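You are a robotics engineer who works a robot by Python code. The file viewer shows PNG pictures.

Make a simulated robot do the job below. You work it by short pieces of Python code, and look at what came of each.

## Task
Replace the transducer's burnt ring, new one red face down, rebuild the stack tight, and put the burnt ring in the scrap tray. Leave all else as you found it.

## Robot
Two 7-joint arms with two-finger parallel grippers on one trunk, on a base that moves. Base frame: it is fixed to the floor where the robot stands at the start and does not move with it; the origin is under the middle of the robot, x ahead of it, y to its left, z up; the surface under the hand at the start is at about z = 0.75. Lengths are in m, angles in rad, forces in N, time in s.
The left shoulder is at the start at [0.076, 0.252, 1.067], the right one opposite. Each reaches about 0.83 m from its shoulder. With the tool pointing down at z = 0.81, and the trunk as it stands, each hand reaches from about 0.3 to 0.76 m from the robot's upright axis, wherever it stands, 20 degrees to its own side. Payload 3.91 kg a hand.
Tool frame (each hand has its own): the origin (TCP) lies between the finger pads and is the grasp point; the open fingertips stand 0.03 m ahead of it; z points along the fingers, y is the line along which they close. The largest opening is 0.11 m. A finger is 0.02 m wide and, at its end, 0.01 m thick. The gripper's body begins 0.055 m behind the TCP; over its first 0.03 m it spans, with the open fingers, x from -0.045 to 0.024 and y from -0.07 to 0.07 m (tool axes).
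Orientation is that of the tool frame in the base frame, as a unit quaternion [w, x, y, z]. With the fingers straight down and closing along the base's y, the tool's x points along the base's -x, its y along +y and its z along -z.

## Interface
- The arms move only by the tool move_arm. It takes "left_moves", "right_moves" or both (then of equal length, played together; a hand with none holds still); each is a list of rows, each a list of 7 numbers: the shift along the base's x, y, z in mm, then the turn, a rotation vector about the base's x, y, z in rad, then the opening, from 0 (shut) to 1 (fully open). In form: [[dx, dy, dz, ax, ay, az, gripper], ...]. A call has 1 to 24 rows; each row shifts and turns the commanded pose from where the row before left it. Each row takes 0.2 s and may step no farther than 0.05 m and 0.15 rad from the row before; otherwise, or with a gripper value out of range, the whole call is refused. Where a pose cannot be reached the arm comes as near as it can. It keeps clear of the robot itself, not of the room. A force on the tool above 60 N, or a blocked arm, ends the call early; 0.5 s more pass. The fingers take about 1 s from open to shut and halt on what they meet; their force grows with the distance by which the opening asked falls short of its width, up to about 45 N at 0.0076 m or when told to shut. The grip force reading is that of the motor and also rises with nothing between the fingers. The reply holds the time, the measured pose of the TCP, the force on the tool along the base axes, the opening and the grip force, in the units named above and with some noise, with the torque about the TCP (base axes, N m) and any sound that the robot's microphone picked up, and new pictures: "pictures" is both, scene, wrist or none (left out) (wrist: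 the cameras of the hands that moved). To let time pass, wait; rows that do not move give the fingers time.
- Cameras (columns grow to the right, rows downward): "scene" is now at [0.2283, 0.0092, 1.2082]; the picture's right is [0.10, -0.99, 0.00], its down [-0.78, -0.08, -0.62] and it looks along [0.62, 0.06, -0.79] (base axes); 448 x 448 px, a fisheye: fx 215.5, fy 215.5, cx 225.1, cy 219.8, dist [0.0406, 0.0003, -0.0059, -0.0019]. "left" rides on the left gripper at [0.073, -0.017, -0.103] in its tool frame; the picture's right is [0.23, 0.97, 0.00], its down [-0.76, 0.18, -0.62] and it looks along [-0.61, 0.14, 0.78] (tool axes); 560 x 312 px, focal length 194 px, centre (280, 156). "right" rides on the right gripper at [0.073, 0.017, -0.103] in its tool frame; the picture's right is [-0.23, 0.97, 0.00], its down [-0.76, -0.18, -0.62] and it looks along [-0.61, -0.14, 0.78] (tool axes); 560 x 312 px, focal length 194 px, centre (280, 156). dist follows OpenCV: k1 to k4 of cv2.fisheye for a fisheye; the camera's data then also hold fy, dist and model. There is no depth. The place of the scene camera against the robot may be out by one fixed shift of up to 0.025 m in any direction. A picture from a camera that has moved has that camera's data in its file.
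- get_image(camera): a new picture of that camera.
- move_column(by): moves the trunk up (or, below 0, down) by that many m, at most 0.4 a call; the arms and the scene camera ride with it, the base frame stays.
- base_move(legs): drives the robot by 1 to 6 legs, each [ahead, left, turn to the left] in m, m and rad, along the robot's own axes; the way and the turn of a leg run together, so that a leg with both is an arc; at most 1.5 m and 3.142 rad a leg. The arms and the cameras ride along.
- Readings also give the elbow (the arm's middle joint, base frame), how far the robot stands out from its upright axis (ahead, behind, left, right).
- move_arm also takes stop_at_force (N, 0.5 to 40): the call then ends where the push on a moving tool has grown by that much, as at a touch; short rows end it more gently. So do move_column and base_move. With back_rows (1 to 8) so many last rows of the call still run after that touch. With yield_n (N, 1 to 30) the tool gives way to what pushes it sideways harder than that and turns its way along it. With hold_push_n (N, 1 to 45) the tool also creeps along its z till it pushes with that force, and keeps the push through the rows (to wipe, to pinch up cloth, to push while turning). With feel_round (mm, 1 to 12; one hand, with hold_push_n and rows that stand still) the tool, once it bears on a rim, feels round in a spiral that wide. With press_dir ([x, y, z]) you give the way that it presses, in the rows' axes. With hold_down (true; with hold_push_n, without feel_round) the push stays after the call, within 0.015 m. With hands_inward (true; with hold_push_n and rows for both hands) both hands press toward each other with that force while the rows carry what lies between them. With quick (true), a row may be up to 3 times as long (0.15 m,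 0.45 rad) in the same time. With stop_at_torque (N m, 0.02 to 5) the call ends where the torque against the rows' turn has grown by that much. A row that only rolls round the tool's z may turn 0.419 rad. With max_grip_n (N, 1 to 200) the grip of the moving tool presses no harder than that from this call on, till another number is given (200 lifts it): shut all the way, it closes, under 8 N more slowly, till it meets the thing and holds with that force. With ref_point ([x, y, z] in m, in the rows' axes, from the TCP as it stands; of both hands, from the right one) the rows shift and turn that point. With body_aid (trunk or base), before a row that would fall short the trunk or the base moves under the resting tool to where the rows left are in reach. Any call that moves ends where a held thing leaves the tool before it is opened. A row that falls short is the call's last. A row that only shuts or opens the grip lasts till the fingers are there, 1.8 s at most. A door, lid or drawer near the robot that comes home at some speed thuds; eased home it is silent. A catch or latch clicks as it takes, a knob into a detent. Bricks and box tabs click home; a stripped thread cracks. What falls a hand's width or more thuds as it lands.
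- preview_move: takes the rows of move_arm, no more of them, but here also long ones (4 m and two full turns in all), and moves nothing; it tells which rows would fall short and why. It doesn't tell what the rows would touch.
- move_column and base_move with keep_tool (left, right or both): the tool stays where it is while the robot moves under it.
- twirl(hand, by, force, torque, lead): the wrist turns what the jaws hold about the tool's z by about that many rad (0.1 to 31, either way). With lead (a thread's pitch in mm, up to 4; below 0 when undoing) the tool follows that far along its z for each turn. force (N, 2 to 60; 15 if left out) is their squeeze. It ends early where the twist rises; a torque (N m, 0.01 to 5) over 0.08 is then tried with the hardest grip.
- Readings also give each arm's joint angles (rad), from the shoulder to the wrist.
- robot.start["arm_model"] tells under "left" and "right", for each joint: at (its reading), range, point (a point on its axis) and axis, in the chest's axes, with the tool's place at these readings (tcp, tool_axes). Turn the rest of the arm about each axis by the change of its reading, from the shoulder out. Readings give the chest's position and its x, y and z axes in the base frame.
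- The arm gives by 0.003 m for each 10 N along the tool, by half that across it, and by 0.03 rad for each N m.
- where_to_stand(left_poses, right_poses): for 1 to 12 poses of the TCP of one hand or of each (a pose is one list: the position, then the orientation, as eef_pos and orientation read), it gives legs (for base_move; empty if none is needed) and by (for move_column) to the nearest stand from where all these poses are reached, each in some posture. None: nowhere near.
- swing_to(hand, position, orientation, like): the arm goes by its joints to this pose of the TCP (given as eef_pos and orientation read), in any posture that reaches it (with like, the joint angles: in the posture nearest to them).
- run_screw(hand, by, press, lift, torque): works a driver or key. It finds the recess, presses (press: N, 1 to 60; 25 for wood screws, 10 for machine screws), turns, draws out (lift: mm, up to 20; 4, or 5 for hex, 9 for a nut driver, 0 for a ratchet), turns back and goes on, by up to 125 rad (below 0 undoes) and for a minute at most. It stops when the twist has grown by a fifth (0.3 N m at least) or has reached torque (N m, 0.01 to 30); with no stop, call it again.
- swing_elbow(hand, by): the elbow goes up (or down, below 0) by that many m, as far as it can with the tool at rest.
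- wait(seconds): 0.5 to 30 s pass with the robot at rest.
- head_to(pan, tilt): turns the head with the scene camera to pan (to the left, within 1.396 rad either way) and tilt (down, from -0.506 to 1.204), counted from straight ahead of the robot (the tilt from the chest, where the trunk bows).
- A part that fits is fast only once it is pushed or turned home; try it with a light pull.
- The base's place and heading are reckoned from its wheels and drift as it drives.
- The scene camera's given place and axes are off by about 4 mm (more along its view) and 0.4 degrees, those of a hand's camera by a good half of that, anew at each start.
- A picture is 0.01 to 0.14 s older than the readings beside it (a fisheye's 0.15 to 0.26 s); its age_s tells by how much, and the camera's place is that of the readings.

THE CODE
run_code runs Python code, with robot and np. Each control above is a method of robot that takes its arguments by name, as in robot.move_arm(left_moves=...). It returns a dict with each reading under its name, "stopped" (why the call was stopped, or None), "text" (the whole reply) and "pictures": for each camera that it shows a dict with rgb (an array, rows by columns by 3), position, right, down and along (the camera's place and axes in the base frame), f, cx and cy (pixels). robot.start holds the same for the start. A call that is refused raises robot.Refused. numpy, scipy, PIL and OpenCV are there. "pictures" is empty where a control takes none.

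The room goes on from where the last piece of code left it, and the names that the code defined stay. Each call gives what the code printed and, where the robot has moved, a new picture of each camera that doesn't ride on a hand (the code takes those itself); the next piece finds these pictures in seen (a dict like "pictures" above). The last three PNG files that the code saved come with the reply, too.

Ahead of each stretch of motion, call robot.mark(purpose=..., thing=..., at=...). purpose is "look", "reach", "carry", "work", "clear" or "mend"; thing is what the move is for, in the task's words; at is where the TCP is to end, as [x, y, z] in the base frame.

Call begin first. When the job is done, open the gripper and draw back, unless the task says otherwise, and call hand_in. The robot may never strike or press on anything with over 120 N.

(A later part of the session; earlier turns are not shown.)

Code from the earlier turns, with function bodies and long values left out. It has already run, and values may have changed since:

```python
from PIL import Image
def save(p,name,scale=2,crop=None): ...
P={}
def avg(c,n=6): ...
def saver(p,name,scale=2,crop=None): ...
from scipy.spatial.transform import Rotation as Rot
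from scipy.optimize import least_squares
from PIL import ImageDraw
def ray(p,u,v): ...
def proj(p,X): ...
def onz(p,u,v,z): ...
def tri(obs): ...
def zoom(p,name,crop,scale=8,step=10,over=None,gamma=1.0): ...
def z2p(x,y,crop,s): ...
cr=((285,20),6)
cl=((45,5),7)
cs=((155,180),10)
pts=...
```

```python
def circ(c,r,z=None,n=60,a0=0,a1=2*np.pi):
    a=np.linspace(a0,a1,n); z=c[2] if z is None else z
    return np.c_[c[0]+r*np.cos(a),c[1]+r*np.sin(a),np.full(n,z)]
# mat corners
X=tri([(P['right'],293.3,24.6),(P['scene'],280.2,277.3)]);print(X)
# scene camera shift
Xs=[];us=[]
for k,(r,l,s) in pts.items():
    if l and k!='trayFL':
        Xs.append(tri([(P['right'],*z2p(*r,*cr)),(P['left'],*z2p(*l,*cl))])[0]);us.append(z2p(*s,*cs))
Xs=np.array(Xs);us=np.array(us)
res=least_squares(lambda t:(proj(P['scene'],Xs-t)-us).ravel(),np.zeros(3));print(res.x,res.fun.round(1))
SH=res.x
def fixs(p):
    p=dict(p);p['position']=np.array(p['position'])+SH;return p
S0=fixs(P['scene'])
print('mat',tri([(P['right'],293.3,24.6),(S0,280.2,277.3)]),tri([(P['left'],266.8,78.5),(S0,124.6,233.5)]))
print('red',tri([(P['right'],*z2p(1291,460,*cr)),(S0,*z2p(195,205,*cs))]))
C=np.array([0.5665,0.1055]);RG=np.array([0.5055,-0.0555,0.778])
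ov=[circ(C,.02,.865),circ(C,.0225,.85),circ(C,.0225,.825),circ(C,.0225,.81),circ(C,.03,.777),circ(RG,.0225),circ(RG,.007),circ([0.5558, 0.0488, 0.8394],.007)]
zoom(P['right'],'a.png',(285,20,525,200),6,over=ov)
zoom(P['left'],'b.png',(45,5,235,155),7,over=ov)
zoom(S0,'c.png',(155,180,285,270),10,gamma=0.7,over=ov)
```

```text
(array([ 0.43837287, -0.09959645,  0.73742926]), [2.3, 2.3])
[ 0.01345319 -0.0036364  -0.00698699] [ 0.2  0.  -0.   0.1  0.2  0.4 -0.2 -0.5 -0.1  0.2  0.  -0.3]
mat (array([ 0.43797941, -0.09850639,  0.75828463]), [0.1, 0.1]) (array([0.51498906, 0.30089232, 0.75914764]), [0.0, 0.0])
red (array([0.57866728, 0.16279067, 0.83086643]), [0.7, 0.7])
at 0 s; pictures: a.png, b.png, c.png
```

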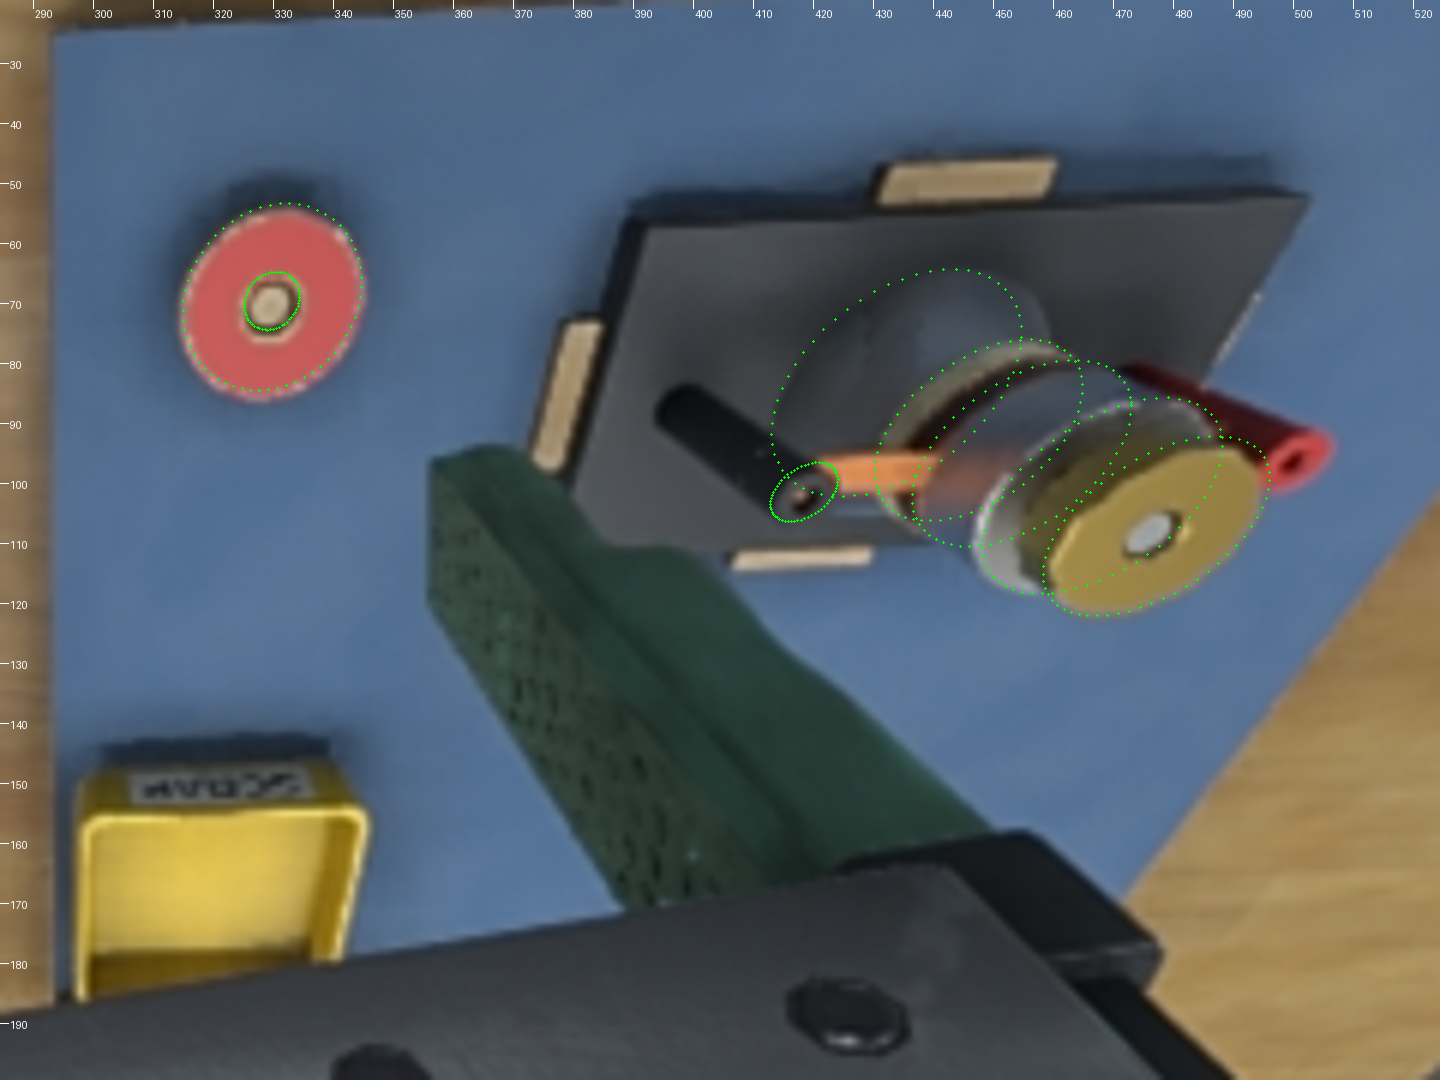

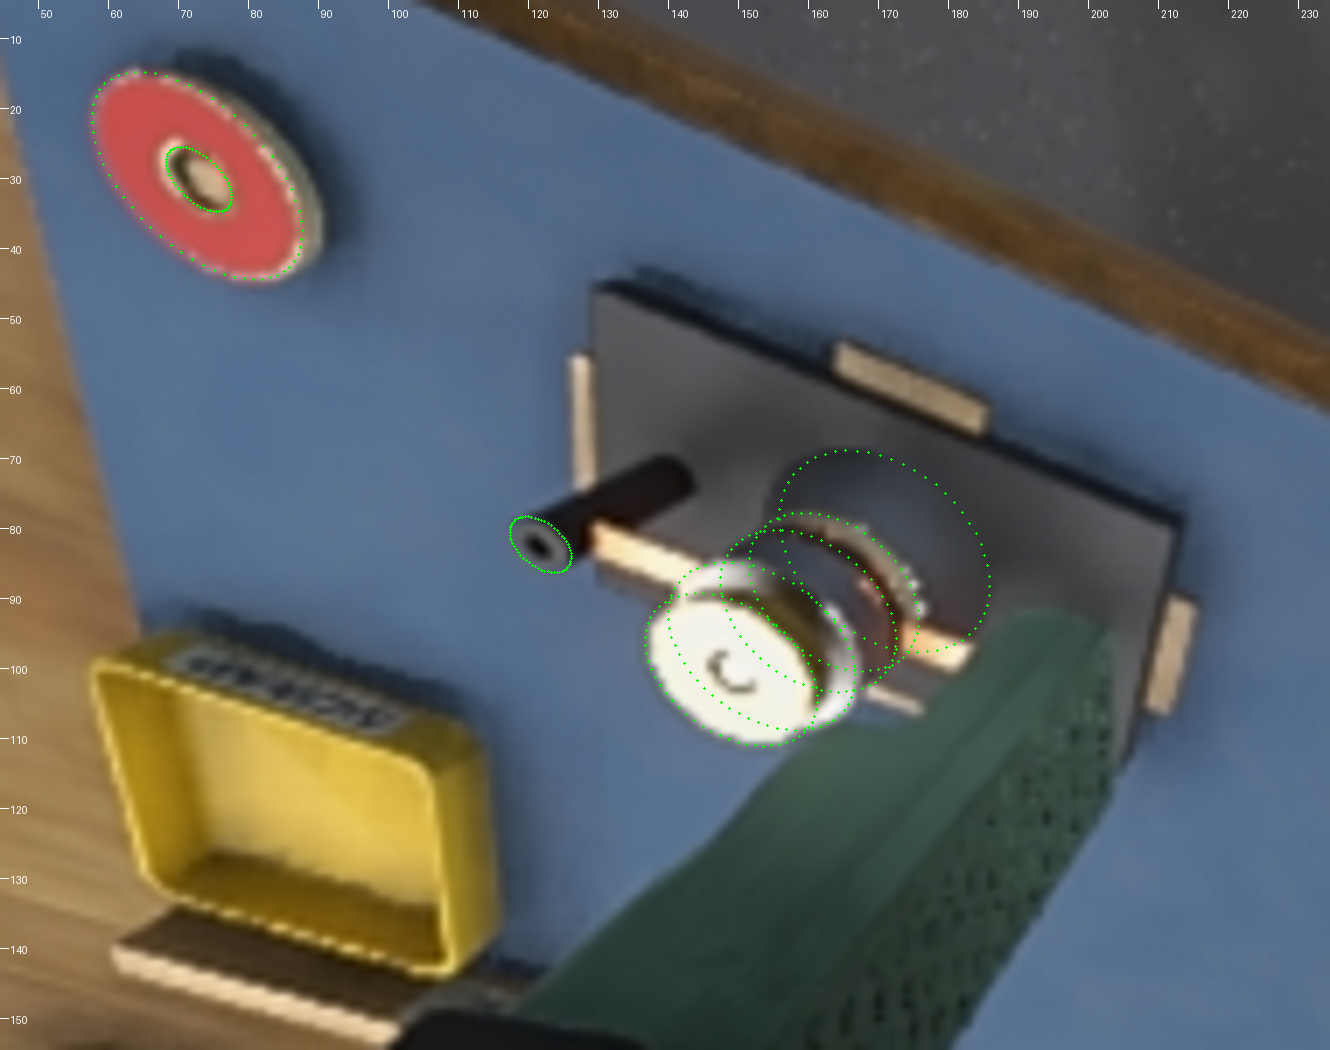

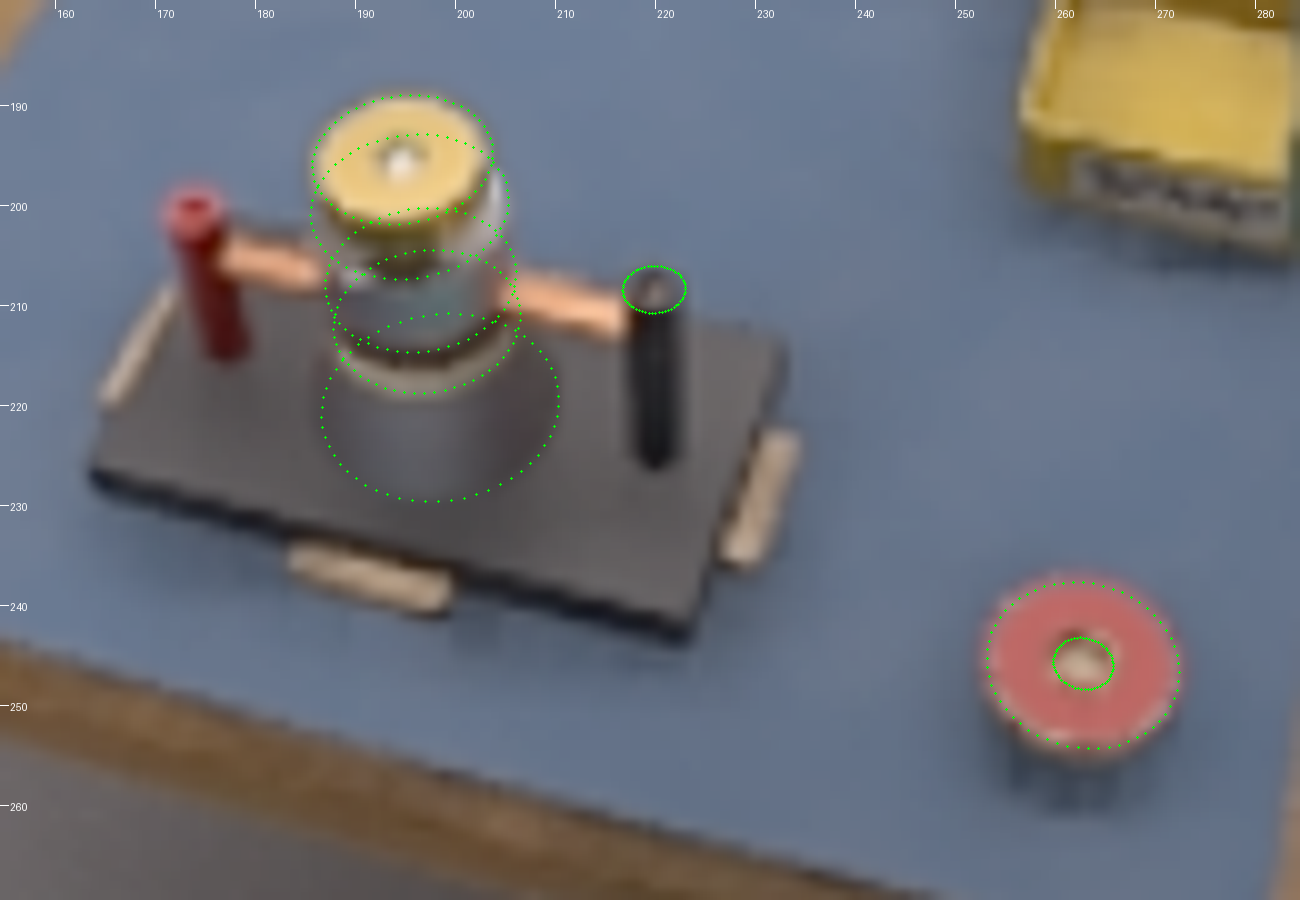

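```python
R0=Rot.from_quat([0,1,0,0])
def down(yaw_deg): return Rot.from_rotvec([0,0,np.radians(yaw_deg)])*R0
def q2R(q): return Rot.from_quat([q[1],q[2],q[3],q[0]])
def R2q(R): x,y,z,w=R.as_quat(); return [w,x,y,z]
last=dict(robot.start); GR={'left':1.0,'right':1.0}
def upd(r,show=('left','right')):
    global last
    last={**last,**r}
    print('t',r.get('time'),'stopped:',r.get('stopped'))
    for h in show:
        p,R=pose(h); e=(R*R0.inv()).as_rotvec()
        print(' ',h,np.round(p,4),'rot',np.round(np.degrees(e),1),'F',last[h+'_wrist_force'],'T',last[h+'_wrist_torque'],'w',last[h+'_gripper_width'],'g',last[h+'_finger_force'])
    for k in r:
        if k not in robot.start: print('  ',k,':',r[k])
    return r
def pose(h): return np.array(last[h+'_eef_pos'],float),q2R(last[h+'_orientation'])
def path(h,wps,R=None,g=None,n=None,v=0.035,w=0.12,rspan=(0,1),gspan=(0,1),start=None,rnd=0.02):
    p0,Ra=pose(h) if start is None else start
    pts=[p0]+[np.array(x,float) for x in wps]
    # rounded corners
    cur=[pts[0]]
    for i in range(1,len(pts)-1):
        a,b,c=pts[i-1:i+2]; la=np.linalg.norm(b-a); lc=np.linalg.norm(c-b)
        d=min(rnd,la*.5,lc*.5); A=b+(a-b)/la*d; Cc=b+(c-b)/lc*d
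        for t in np.linspace(0,1,9): cur.append((1-t)**2*A+2*t*(1-t)*b+t*t*Cc)
    cur.append(pts[-1]); cur=np.array(cur)
    s=np.r_[0,np.cumsum(np.linalg.norm(np.diff(cur,axis=0),axis=1))]
    rv=np.zeros(3) if R is None else (R*Ra.inv()).as_rotvec()
    if n is None:
        n=int(max(2,np.ceil(s[-1]/v*1.3),np.ceil(np.linalg.norm(rv)/w*1.3/(rspan[1]-rspan[0]))))
    t=np.linspace(0,1,n+1); e=0.4*t+0.6*(3*t**2-2*t**3)
    Pp=np.c_[[np.interp(e*s[-1],s,cur[:,k]) for k in range(3)]].T
    fr=np.clip((e-rspan[0])/(rspan[1]-rspan[0]),0,1); fg=np.clip((e-gspan[0])/(gspan[1]-gspan[0]),0,1)
    g0=GR[h]; g=g0 if g is None else g
    return [[*map(float,(Pp[i+1]-Pp[i])*1000),*map(float,rv*(fr[i+1]-fr[i])),float(g0+(g-g0)*fg[i+1])] for i in range(n)]
def run(h,rows,**kw):
    r=robot.move_arm(**{h+'_moves':rows},**kw); GR[h]=rows[-1][6]; return upd(r,(h,))
def run2(L,Rr,**kw):
    r=robot.move_arm(left_moves=L,right_moves=Rr,**kw); GR['left']=L[-1][6];GR['right']=Rr[-1][6]; return upd(r)
YAW=-10.5
U=np.array([np.sin(np.radians(10.5)),np.cos(np.radians(10.5))]);N=np.array([U[1],-U[0]])
tgt=[*C,0.92]
rows=path('left',[[C[0]-.01,C[1]+.02,0.97],tgt],down(YAW),0.55,rnd=.05)
pv=robot.preview_move(left_moves=rows);print(pv['text'])
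robot.mark(purpose='reach',thing="the transducer's nut",at=[*C,0.883])
r=run('left',rows)
L1=avg('left');R1=avg('right');S1=fixs(avg('scene',3))
ov=[circ(C,.0195,.865),circ(C,.0225,.85),circ(C,.0225,.825),circ(C,.0225,.81),circ(C,.03,.777),circ([0.5558, 0.0488, 0.8394],.007)]
zoom(L1,'a.png',(130,0,400,190),5,over=ov);zoom(L1,'b.png',(130,0,400,190),5);save(R1,'c.png',2.5)
```

```text
left hand would fall short: row 8, 9, 10, 11, 12 (row 8: joint 2 at its end (1 is at the shoulder); short by 0.011 m and 0.017 rad; another posture of the arm reaches the last pose; with body_aid the robot looks for a place from which the rows are in reach)
t 2.4 stopped: None
  left [0.5391 0.1604 0.9919] rot [-0.1 -0.1 -6.5] F [-0.1, 0.1, 0.5] T [0.01, -0.03, 0.02] w 0.075 g 0.1
   left hand out of reach, approached as far as the arm can : row 8 (row 8: joint 2 at its end (1 is at the shoulder); short by 0.012 m and 0.017 rad)
   left joints allow a turn about the tool's z of : [3.84, -2.094]
at 2 s; pictures: scene, a.png, b.png, c.png
```

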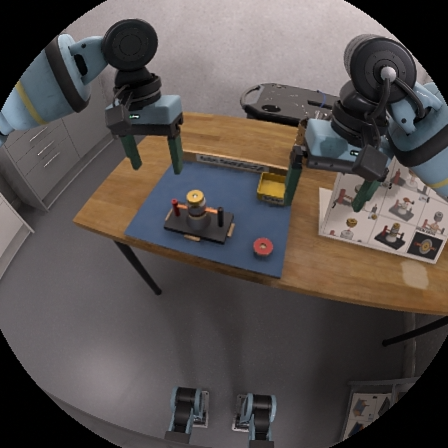

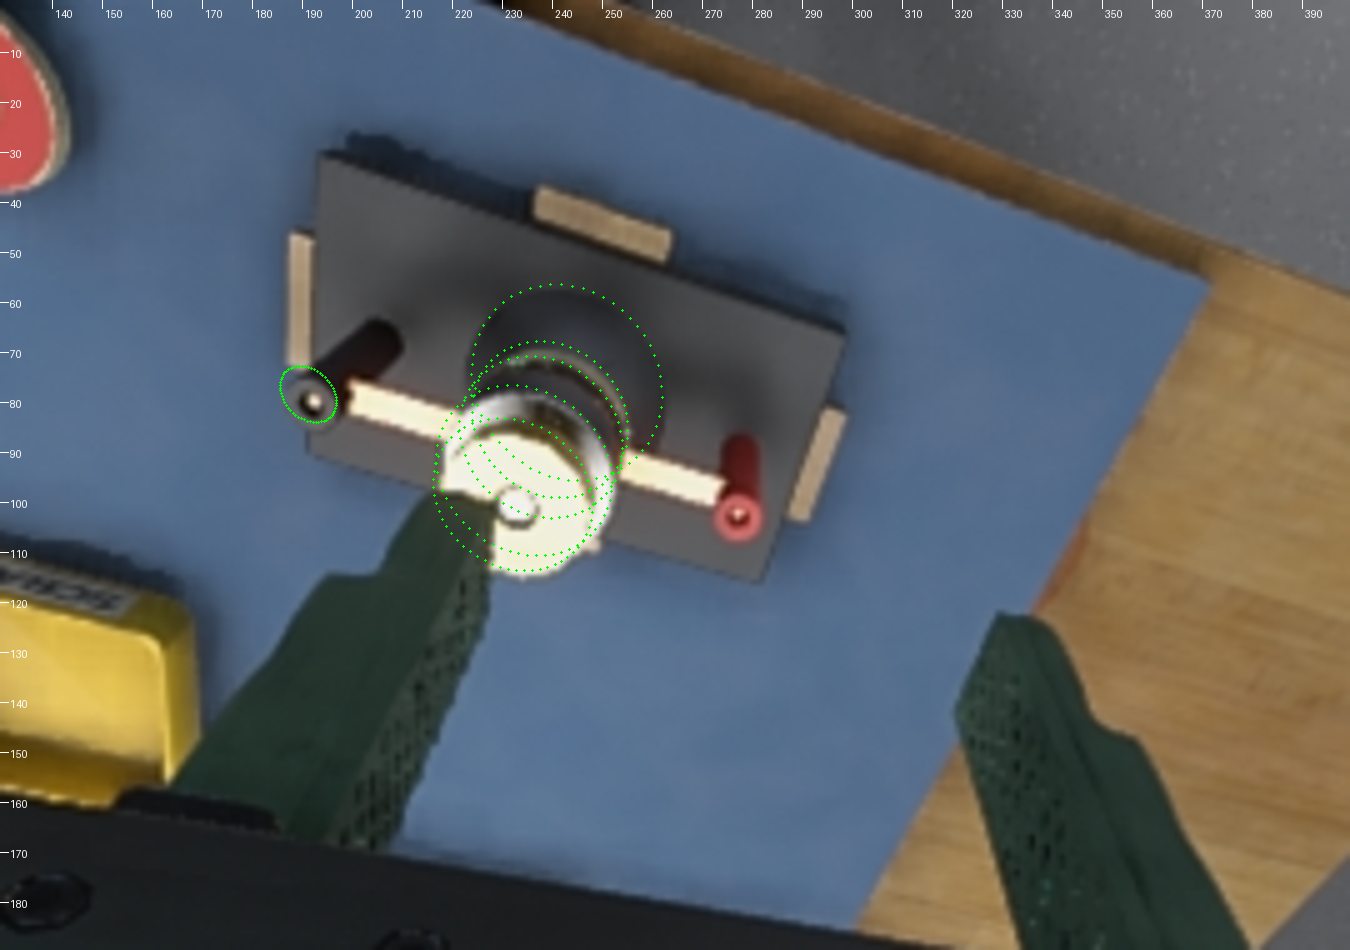

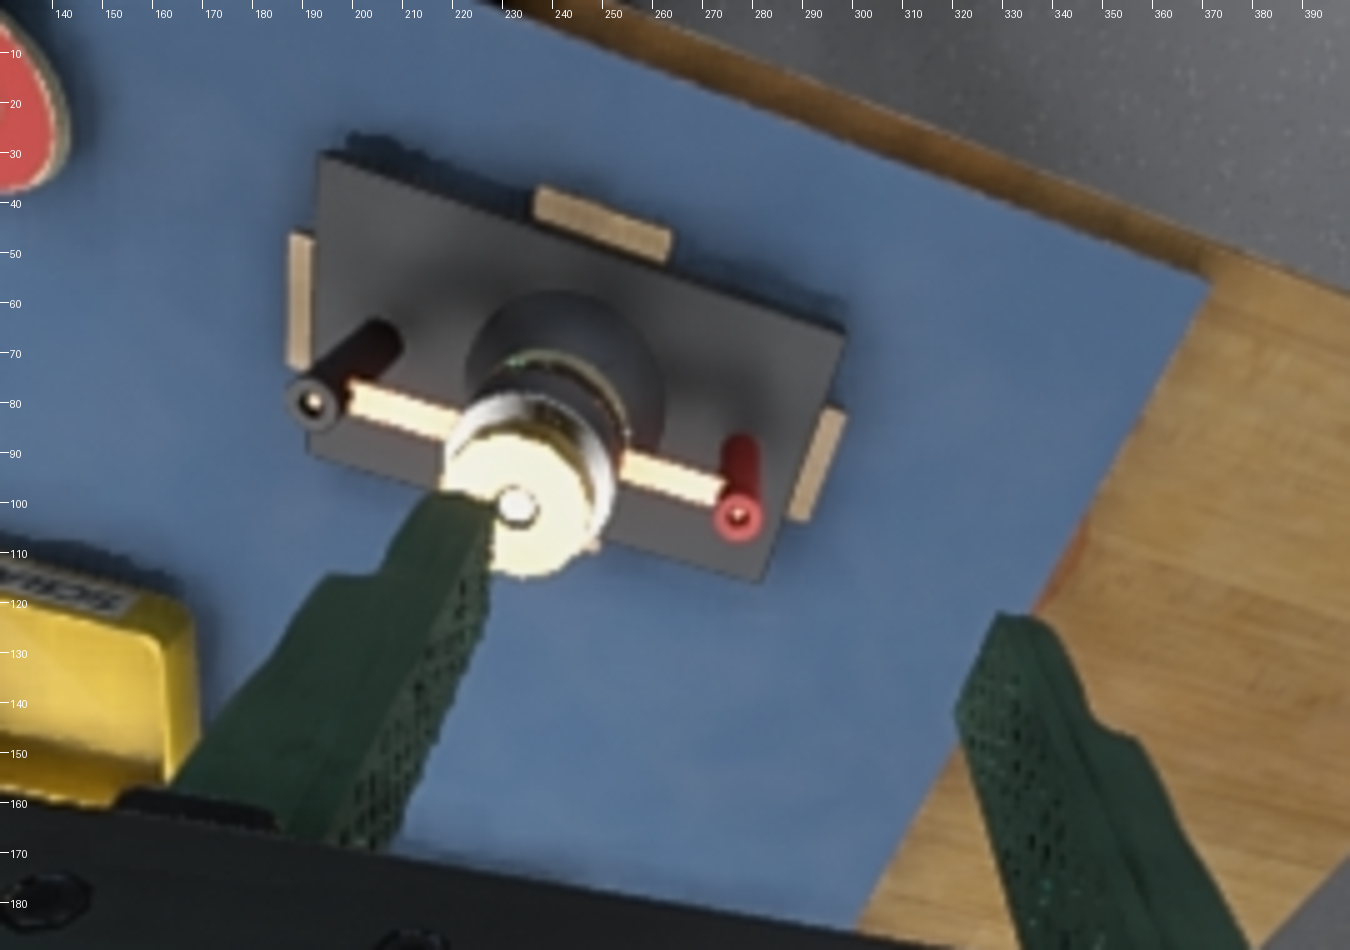

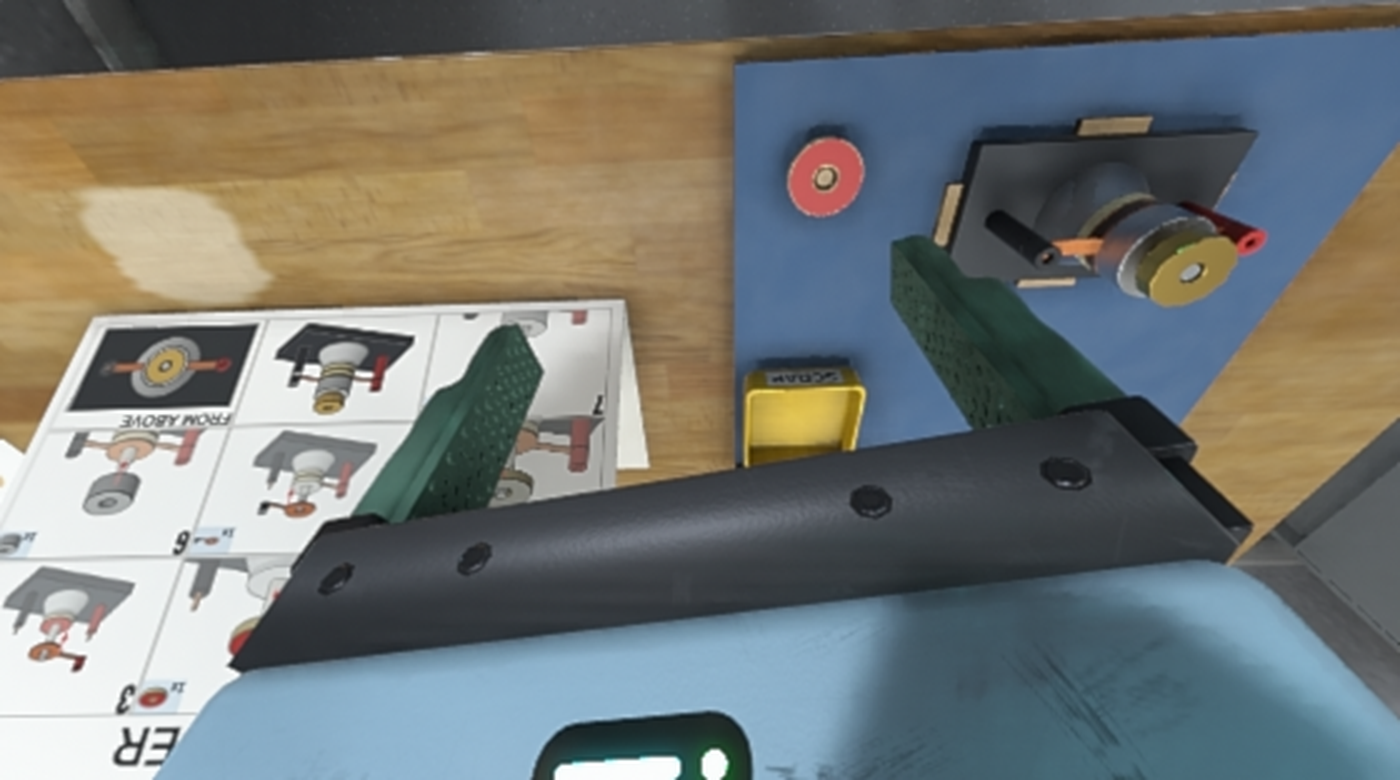

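```python
print(last['text']); print(pv)
AM=robot.start['arm_model']
def chest():
    return np.array(last['chest position']),np.array(last['chest axes']).T
def fk(h,q,full=False):
    m=AM[h]; R=np.eye(3); t=np.zeros(3); pts=[]
    for i in range(7):
        a=np.array(m['axis'][i]);p=np.array(m['point'][i])
        pts.append(R@p+t)
        Ri=Rot.from_rotvec(a/np.linalg.norm(a)*(q[i]-m['at'][i])).as_matrix()
        t=t+R@(p-Ri@p);R=R@Ri
    c,A=chest()
    pos=c+A@(R@np.array(m['tcp'])+t); Rt=A@R@np.array(m['tool_axes']).T
    if full: return pos,Rot.from_matrix(Rt),np.array([c+A@p for p in pts])
    return pos,Rot.from_matrix(Rt)
for h in AM: print(fk(h,last[h+'_joint angles'],True)[0],pose(h)[0],fk(h,last[h+'_joint angles'],True)[2][3],last[h+'_elbow'])
def ik(h,p,R,q0,wreg=1e-3,center=0):
    lo,hi=np.array(AM[h]['range']).T; q0=np.clip(q0,lo+1e-3,hi-1e-3)
    def f(q):
        a,B=fk(h,q); return np.r_[(a-p)*3,(B*R.inv()).as_rotvec(),wreg*(q-q0),center*((2*q-lo-hi)/(hi-lo))**4]
    s=least_squares(f,q0,bounds=(lo,hi),max_nfev=80)
    return s.x,np.linalg.norm(s.fun[:6]),np.min(np.r_[s.x-lo,hi-s.x])
rng=np.random.default_rng(0)
lo,hi=np.array(AM['left']['range']).T
sol=[]
for i in range(40):
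    q,e,m=ik('left',np.array([*C,0.92]),down(YAW),rng.uniform(lo,hi))
    if e<2e-3: sol.append((m,q))
for m,q in sorted(sol,key=lambda x:x[1][0]): print(round(m,2),q.round(2),fk('left',q,True)[2][3].round(3))
```

```text
time: 2.4
left_eef_pos: [0.5391, 0.1604, 0.9919]
left_orientation: [0.001, 0.057, 0.998, -0.001]
left_wrist_force: [-0.1, 0.1, 0.5]
left_wrist_torque: [0.01, -0.03, 0.02]
left_gripper_width: 0.075
left_finger_force: 0.1
left_joint angles: [-0.752, 2.559, 1.546, 1.62, 1.794, -1.676, 0.93]
left_elbow: [0.3604, 0.412, 1.1435]
left hand out of reach, approached as far as the arm can: row 8 (row 8: joint 2 at its end (1 is at the shoulder); short by 0.012 m and 0.017 rad)
right_eef_pos: [0.4803, -0.1277, 0.9903]
right_orientation: [0.001, -0.001, 1.0, 0.0]
right_wrist_force: [0.1, -0.6, -1.0]
right_wrist_torque: [-0.02, -0.01, 0.01]
right_gripper_width: 0.1099
right_finger_force: 0.1
right_joint angles: [2.025, 0.499, -1.091, 1.827, -1.553, 2.009, -1.833]
right_elbow: [0.3818, -0.3883, 1.0496]
left joints allow a turn about the tool's z of: [3.84, -2.094]
trunk travel left (down, up): [-0.33, 0.184]
robot x, y, heading: [0.0001, -0.0033, -0.004]
stands out: [0.589, 0.311, 0.477, 0.461]
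chest position: [0.0581, -0.0002, 1.0785]
chest axes: [[0.8488, 0.0, -0.5287], [0.0, 1.0, 0.0], [0.5287, 0.0, 0.8488]]
head pan, tilt: [0.101, 0.904]
{'stopped': None, 'text': 'left hand would fall short: row 8, 9, 10, 11, 12 (row 8: joint 2 at its end (1 is at the shoulder); short by 0.011 m and 0.017 rad; another posture of the arm reaches the last pose; with body_aid the robot looks for a place from which the rows are in reach)', 'left hand would fall short': 'row 8, 9, 10, 11, 12 (row 8: joint 2 at its end (1 is at the shoulder); short by 0.011 m and 0.017 rad; another posture of the arm reaches the last pose; with body_aid the robot looks for a place from which the rows are in reach)', 'pictures': {}}
[0.53793942 0.16032877 0.99305982] [0.5391 0.1604 0.9919] [0.35963053 0.40982566 1.14344304] [0.3604, 0.412, 1.1435]
[ 0.48071848 -0.1273071   0.99149538] [ 0.4803 -0.1277  0.9903] [ 0.37986006 -0.38809425  1.05037203] [0.3818, -0.3883, 1.0496]
0.0 [ 1.83  0.31 -0.99  1.47  1.21 -2.01  0.82] [0.391 0.329 0.99 ]
0.0 [ 1.83  0.31 -0.99  1.47  1.21 -2.01  0.82] [0.391 0.329 0.99 ]
0.0 [ 1.83  0.31 -0.99  1.47  1.21 -2.01  0.82] [0.391 0.329 0.99 ]
0.0 [ 1.83  0.31 -0.99  1.47  1.21 -2.01  0.82] [0.391 0.329 0.99 ]
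0.0 [ 1.83  0.31 -0.99  1.47 -1.93  2.01 -2.32] [0.391 0.329 0.99 ]
0.01 [ 1.84  0.31 -1.    1.47  1.22 -2.    0.82] [0.391 0.33  0.992]
0.15 [ 1.97  0.37 -1.21  1.47 -1.75  1.85 -2.28] [0.393 0.348 1.029]
0.26 [ 2.08  0.4  -1.37  1.47  1.51 -1.75  0.88] [0.393 0.355 1.058]
0.28 [ 2.1   0.41 -1.4   1.47 -1.61  1.72 -2.26] [0.392 0.356 1.064]
0.48 [ 2.3   0.41 -1.7   1.47 -1.4   1.52 -2.27] [0.388 0.357 1.119]
0.51 [ 2.33  0.41 -1.74  1.47 -1.38  1.5  -2.28] [0.387 0.356 1.126]
0.51 [ 2.33  0.41 -1.74  1.47 -1.38  1.5  -2.28] [0.387 0.356 1.127]
at 2 s; pictures: none, as the robot has not moved
```

```python
qa=np.array(last['left_joint angles'])
qb,e,m=ik('left',np.array([*C,0.95]),down(YAW),np.array([2.25,.42,-1.6,1.47,1.7,-1.6,.88]));print(qb,e,m)
for t in np.linspace(0,1,9):
    p,R,pts_=fk('left',qa+(qb-qa)*t,True);print(p.round(3),R.as_matrix()[:,2].round(2),pts_[3].round(2))
B=C-0.058*U
RX=lambda d:Rot.from_rotvec([np.radians(d),0,0]);RZt=lambda d:Rot.from_rotvec([0,0,np.radians(d)])
qr=np.array(last['right_joint angles'])
for nm,h,p,R in [('nut','left',[*C,.883],down(YAW)),('sleeve','left',[*B,.86],down(YAW)),('park1','left',[*(C+.14*U),.79],down(YAW)),('park2','left',[*(C+.1*N),.79],down(YAW)),('park3','left',[*(C+.1*N-.058*U),.79],down(YAW)),
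 ('hoL','left',[.5,.05,1.0],RX(-90)*R0*RZt(90)),('hoL2','left',[.5,.05,1.0],RX(-90)*R0*RZt(-90)),('hoL0','left',[.5,.05,1.0],RX(-90)*R0),
 ('ring','right',[.505,-.055,.8],down(0)),('hoR','right',[.5,0,1.0],RX(90)*R0),('hoR1','right',[.5,0,1.0],RX(90)*R0*RZt(90)),('hoR2','right',[.5,0,1.0],RX(90)*R0*RZt(-90)),('burnt','right',[*C,.85],down(80)),('burnt','right',[*C,.85],down(50)),('tray','right',[.69,-.08,.8],down(50))]:
    q,e,m=ik(h,np.array(p),R,qb if h=='left' else qr,center=.003);print(nm,q.round(2),round(e,4),round(m,2))
```

```text
[ 2.28573828  0.40915799 -1.58879034  1.45707635  1.70978824 -1.63157679
  0.86759701] 8.270055620927686e-08 0.3755532096552818
[0.538 0.16  0.993] [ 0. -0. -1.] [0.36 0.41 1.14]
[0.549 0.346 1.051] [ 0.1   0.17 -0.98] [0.27 0.48 1.2 ]
[0.495 0.504 1.067] [ 0.11  0.16 -0.98] [0.18 0.54 1.2 ]
[0.436 0.587 1.009] [ 0.11 -0.02 -0.99] [0.11 0.58 1.13]
[0.432 0.572 0.917] [ 0.1  -0.27 -0.96] [0.11 0.58 1.05]
[0.482 0.472 0.856] [ 0.04 -0.47 -0.88] [0.17 0.56 0.98]
[0.538 0.327 0.858] [-0.08 -0.51 -0.86] [0.26 0.51 0.97]
[0.564 0.191 0.9  ] [-0.13 -0.34 -0.93] [0.35 0.44 1.02]
[0.566 0.106 0.95 ] [ 0. -0. -1.] [0.39 0.36 1.12]
nut [ 2.22  0.41 -1.69  1.48  1.66 -1.5   0.88] 0.0 0.51
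sleeve [ 2.17  0.28 -1.69  1.43  1.63 -1.47  0.96] 0.0 0.54
park1 [ 2.02  0.66 -1.66  1.42  1.51 -1.4   0.59] 0.0 0.61
park2 [ 2.    0.09 -1.62  0.74  1.53 -1.43  0.48] 0.0 0.49
park3 [ 1.99 -0.05 -1.61  0.64  1.52 -1.44  0.52] 0.0 0.35
hoL [ 1.28  0.57 -0.6   1.86  2.07 -0.91 -0.91] 0.0001 0.65
hoL2 [ 1.34  0.64 -0.71  1.86  2.18 -0.83  2.16] 0.0 0.65
hoL0 [ 1.26  0.54 -0.57  1.86  2.04 -0.94  0.68] 0.0 0.65
ring [ 2.01  0.36 -1.65  1.65 -1.69  1.46 -1.84] 0.0 0.55
hoR [ 1.2   0.29 -0.46  1.84 -1.39  1.06 -2.34] 0.0 0.66
hoR1 [ 1.34  0.49 -0.71  1.84 -1.15  0.82 -0.86] 0.0 0.67
hoR2 [ 2.29  0.68 -1.99  1.84 -2.48 -0.55 -2.27] 0.0 0.38
burnt [ 2.2  -0.07 -1.76  1.32 -1.57  1.36 -3.  ] 0.2408 0.0
burnt [ 2.09 -0.22 -1.61  0.85 -1.58  1.53 -2.94] 0.0 0.06
tray [ 2.11  0.19 -1.81  1.08 -1.57  1.3  -3.  ] 0.2103 0.0
at 2 s; pictures: none, as the robot has not moved
```

```python
robot.mark(purpose='reach',thing="the transducer's nut",at=[*C,0.883])
try:
    r=upd(robot.swing_to(hand='left',position=[C[0],C[1],0.96],orientation=R2q(down(YAW)),like=[float(x) for x in qb]))
    print(last['left_joint angles'])
except robot.Refused as e: print('refused',e)
```

```text
t 9.6 stopped: None
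  left [0.5663 0.1061 0.9595] rot [ -0.2   0.  -10.7] F [-0.3, 1.0, -0.1] T [0.0, 0.0, -0.02] w 0.075 g 0.0
  right [ 0.4806 -0.1276  0.9902] rot [ 0.  -0.1  0.1] F [0.2, 0.7, 0.5] T [0.0, 0.0, 0.02] w 0.1099 g 0.1
[2.353, 0.407, -1.655, 1.456, 1.775, -1.599, 0.857]
at 10 s; pictures: scene
```

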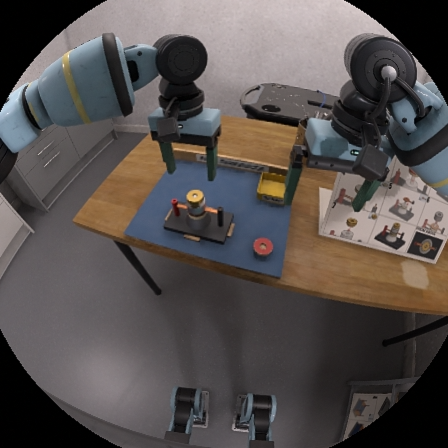

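```python
def tips(h,zz=0.03):
    p,R=pose(h);w=last[h+'_gripper_width']/2;o=[]
    for s in (-1,1):
        for x in np.linspace(-.01,.01,9): o.append([x,s*w,zz]);o.append([x,s*(w+.01),zz])
        for z in np.linspace(0,zz,9): o.append([.01,s*w,z]);o.append([-.01,s*w,z])
    return p+R.apply(o)
def snap(h,n=6):
    p=avg(h,n); p['tcp']=pose(h); p['w']=last[h+'_gripper_width']; return p
L2=snap('left');R2=snap('right');S2=fixs(avg('scene',4))
ov=[circ(C,.0195,.865),circ(C,.0225,.85),circ(C,.03,.777),circ([0.5558, 0.0488, 0.8394],.007),tips('left')]
zoom(L2,'a.png',(180,30,380,170),7,over=ov);zoom(R2,'b.png',(350,30,560,190),6,over=ov+[tips('right')]);zoom(S2,'c.png',(140,130,260,250),9,over=ov,gamma=.7)
```

```text
at 10 s; pictures: a.png, b.png, c.png
```

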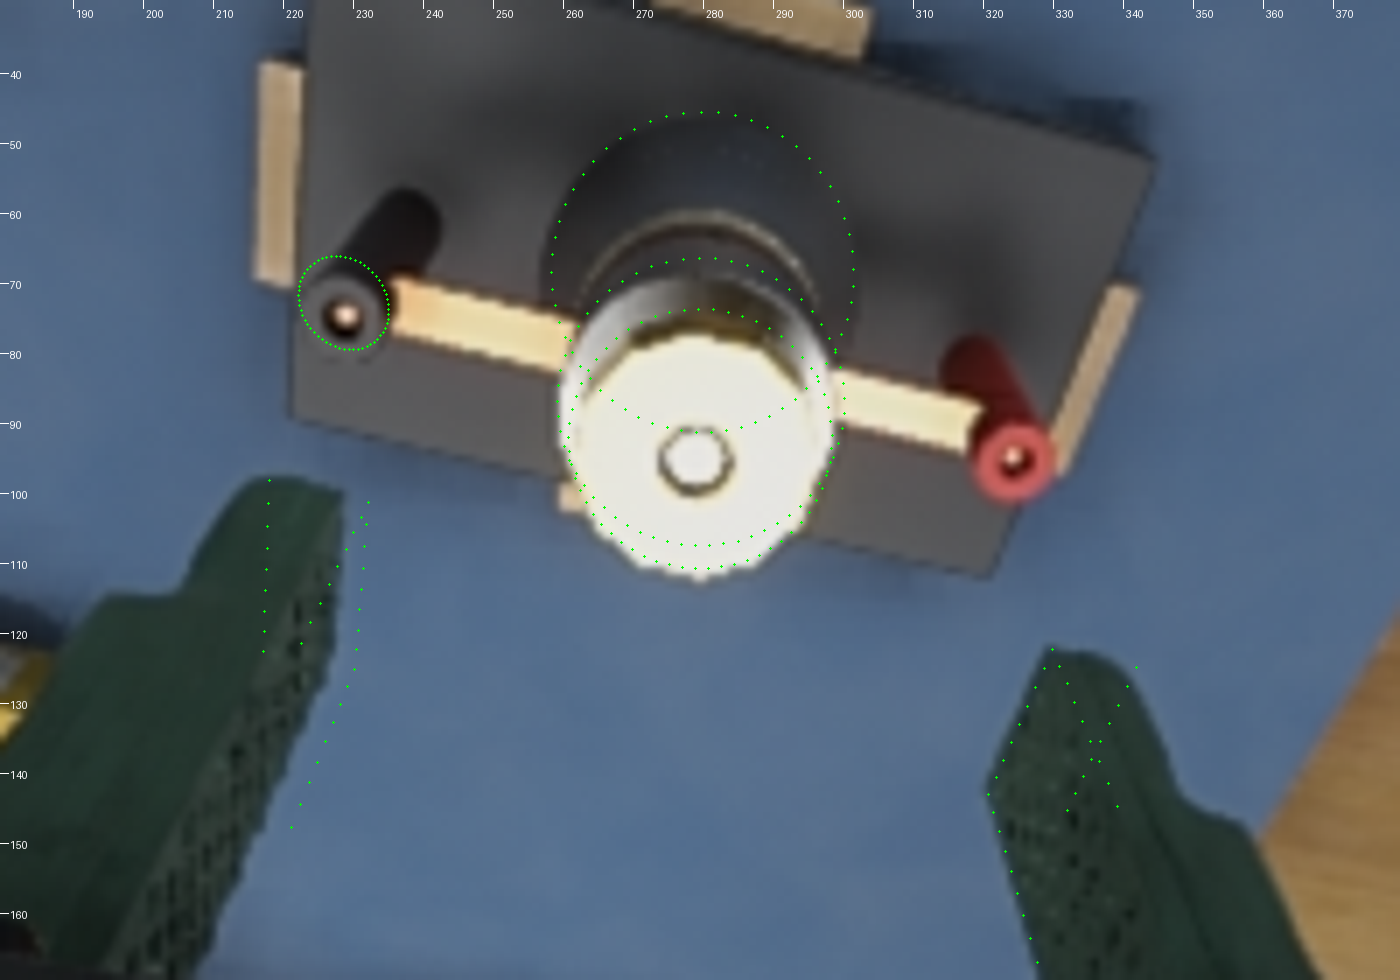

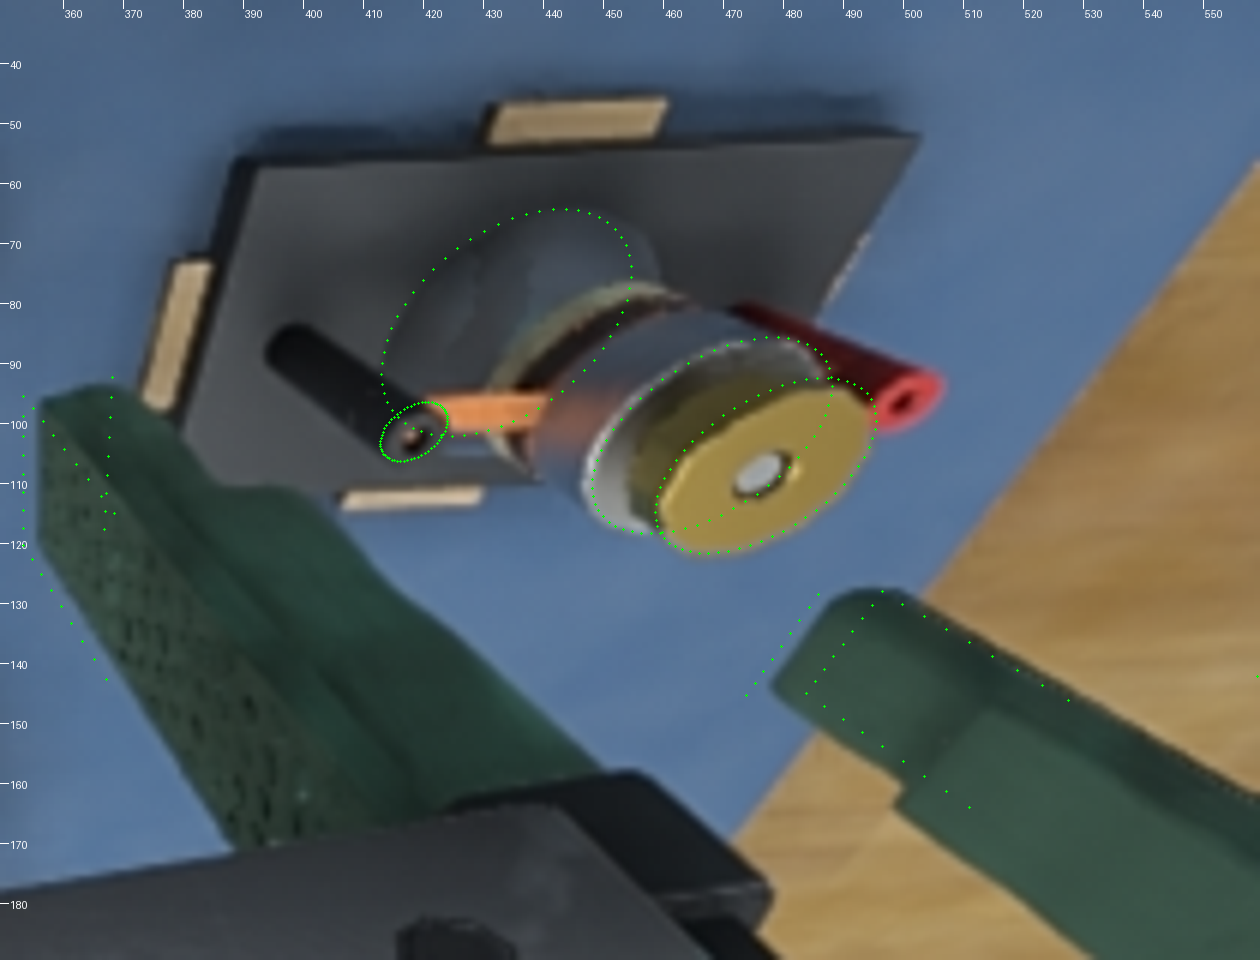

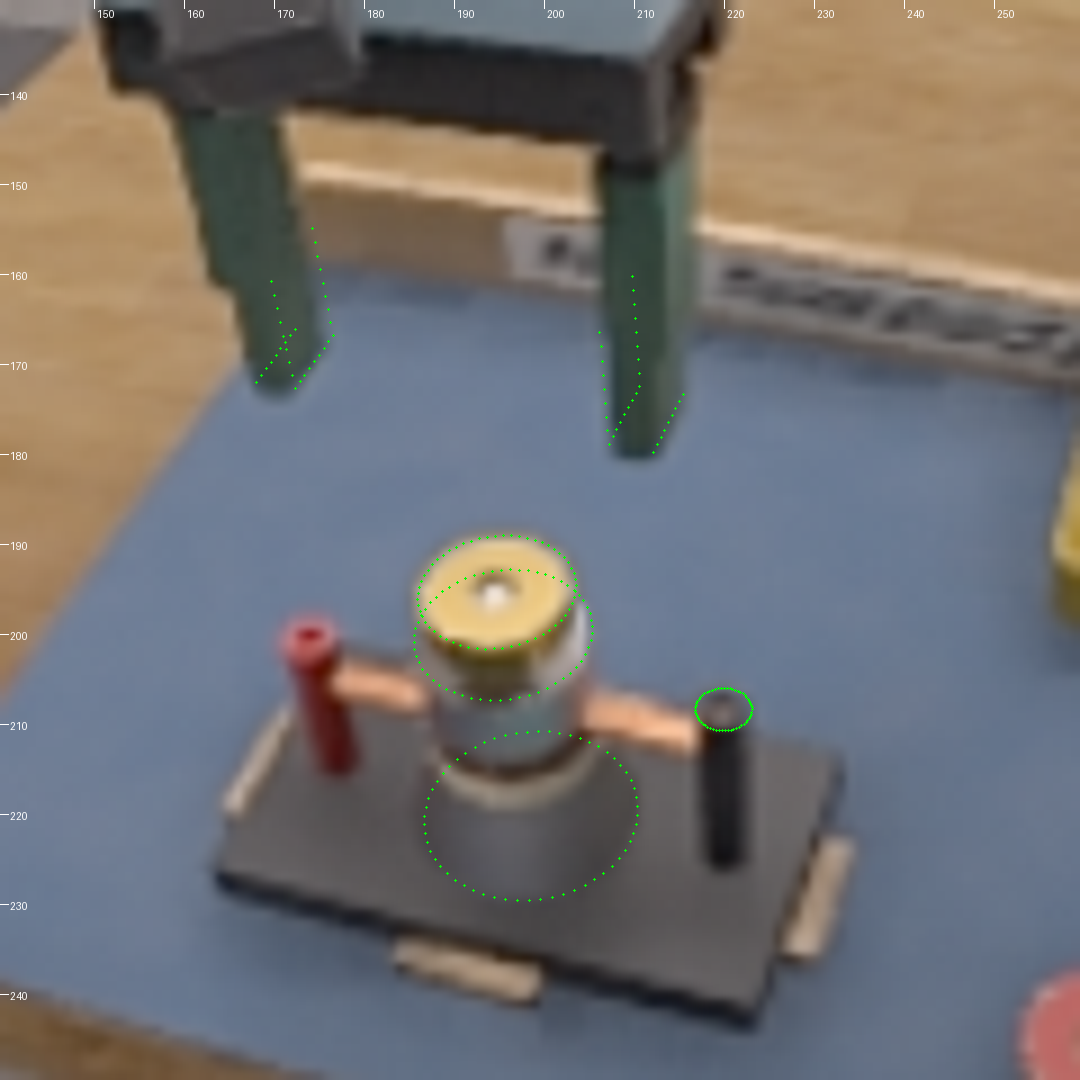

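```python
st=robot.start
P['left']['tcp']=(np.array(st['left_eef_pos']),q2R(st['left_orientation']));P['left']['w']=.11
P['right']['tcp']=(np.array(st['right_eef_pos']),q2R(st['right_orientation']));P['right']['w']=.11
OBS=[]  # (cam, pic, name, u, v, sigma)
def add(cam,p,crop,s,d,sig=.5):
    for k,xy in d.items(): OBS.append((cam,p,k,*z2p(*xy,crop,s),sig))
for k,(r_,l,s) in pts.items():
    if k in('trayFL','cleatR'): continue
    add('right',P['right'],*cr,{k:r_}); add('scene',P['scene'],*cs,{k:s})
    if l: add('left',P['left'],*cl,{k:l})
add('left',L1,(130,0),5,dict(nut=(516,507),black=(312,403),red=(738,518),plateFR=(319,161),plateFL=(845,337),plateBL=(760,583),plateBR=(306,451),matFL=(1211,288),cleatF=(603,225)))
add('left',L2,(180,30),7,dict(nut=(695,461),black=(343,317),red=(1013,462),plateFL=(1158,159),plateBL=(992,578),plateBR=(289,416)))
OBS+= [('left',P['left'],'matFL',266.8,78.5,.7),('scene',P['scene'],'matFL',124.6,233.5,.8),('scene',P['scene'],'matFR',280.2,277.3,.8),('right',P['right'],'matFR',293.3,24.6,.6)]
TIP=[('left',L2,.01,1,z2p(1046,647,(180,30),7)),('left',L2,-.01,1,z2p(986,790,(180,30),7)),('left',L2,.01,-1,z2p(344,492,(180,30),7)),('left',L2,-.01,-1,z2p(335,655,(180,30),7)),
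('right',P['right'],.01,1,z2p(429,461,*cr)),('right',P['right'],-.01,1,z2p(427,602,*cr)),('right',P['right'],.01,-1,z2p(517,325,(0,0),2.5)),('right',P['right'],-.01,-1,z2p(543,372,(0,0),2.5))]
CAL={c:np.zeros(6) for c in ('left','right','scene')}
def cal(c,p,x=None):
    x=CAL[c] if x is None else x
    M=np.array([p['right'],p['down'],p['along']]).T; q=dict(p)
    q['position']=np.array(p['position'])+M@x[:3]
    M=M@Rot.from_rotvec(x[3:]).as_matrix(); q['right'],q['down'],q['along']=M.T
    if c!='scene': q['cx']=p['cx']-.5;q['cy']=p['cy']-.5
    return q
def ba():
    names=sorted({o[2] for o in OBS})
    X0=np.array([tri([(o[1],o[3],o[4]) for o in OBS if o[2]==n])[0] for n in names])
    cams=['left','right','scene']
    def f(x):
        cc={c:x[6*i:6*i+6] for i,c in enumerate(cams)};dw=x[18];X=dict(zip(names,x[19:].reshape(-1,3)));r=[]
        for c,p,n,u,v,s in OBS: r+=list((proj(cal(c,p,cc[c]),X[n])[0]-[u,v])/s)
        for c,p,tx,sg,uv in TIP:
            Y=p['tcp'][0]+p['tcp'][1].apply([tx,sg*(p['w']/2+dw),.03]); r+=list((proj(cal(c,p,cc[c]),Y)[0]-uv)/1.0)
        for c in cams[:2]: r+=list(cc[c][:3]/.0018)+list(cc[c][3:]/.0035)
        r+=list(cc['scene'][:3]/.015)+list(cc['scene'][3:]/.006)
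        zs=[X[n][2] for n in names if n.startswith('plate')]; r+=list((zs-np.mean(zs))/.0003); r.append((X['matFL'][2]-X['matFR'][2])/.0003)
        return np.array(r)
    s=least_squares(f,np.r_[np.zeros(19),X0.ravel()],loss='soft_l1',x_scale=1e-3)
    sd=np.sqrt(np.diag(np.linalg.inv(s.jac.T@s.jac)))
    for i,c in enumerate(cams): CAL[c]=s.x[6*i:6*i+6];print(c,(CAL[c]*1000).round(1))
    print('dw',s.x[18],'rms',np.sqrt(np.mean(s.fun**2)))
    X=dict(zip(names,s.x[19:].reshape(-1,3)))
    for i,n in enumerate(names): print(n,X[n].round(4),(sd[19+3*i:22+3*i]*1000).round(1))
    return X
X=ba()
C=X['nut'][:2];zn=X['nut'][2]
ov=[circ(C,.019,zn),circ(C,.019,zn-.014),circ(C,.0225,zn-.014),circ(C,.0225,zn-.039),circ(X['black'],.007),tips('left')]
zoom(cal('left',L2),'a.png',(180,30,380,170),7,over=ov);zoom(cal('right',R2),'b.png',(385,55,515,135),10,over=ov);zoom(cal('scene',S2),'c.png',(160,180,240,250),14,over=ov,gamma=.7)
```

```text
left [ 0.4  0.3 -2.  -1.7  4.6 -4.4]
right [ 0.  -1.3  1.1 -2.3 -0.6  4.7]
scene [ 5.  -7.4 13.7  0.2 -1.2  0.9]
dw 0.0016557245176859801 rms 0.6281525231322924
black [0.5587 0.0496 0.8386] [1.2 0.6 2.3]
cleatF [0.5209 0.1163 0.7688] [1.3 0.8 2.6]
matFL [0.5169 0.3058 0.7611] [1.8 2.3 4.3]
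matFR [ 0.4389 -0.0975  0.7611] [1.4 1.1 4.3]
nut [0.5696 0.1067 0.864 ] [1.2 0.7 2.1]
plateBL [0.6283 0.1772 0.7764] [1.7 1.2 2.6]
plateBR [0.5984 0.0204 0.7763] [1.4 0.8 2.6]
plateFL [0.5411 0.193  0.7764] [1.4 1.1 2.5]
plateFR [0.5126 0.0375 0.7763] [1.4 0.7 2.5]
red [0.581  0.1639 0.8295] [1.4 1.  2.5]
ring [ 0.5077 -0.0546  0.7779] [1.4 0.8 3. ]
at 10 s; pictures: a.png, b.png, c.png
```

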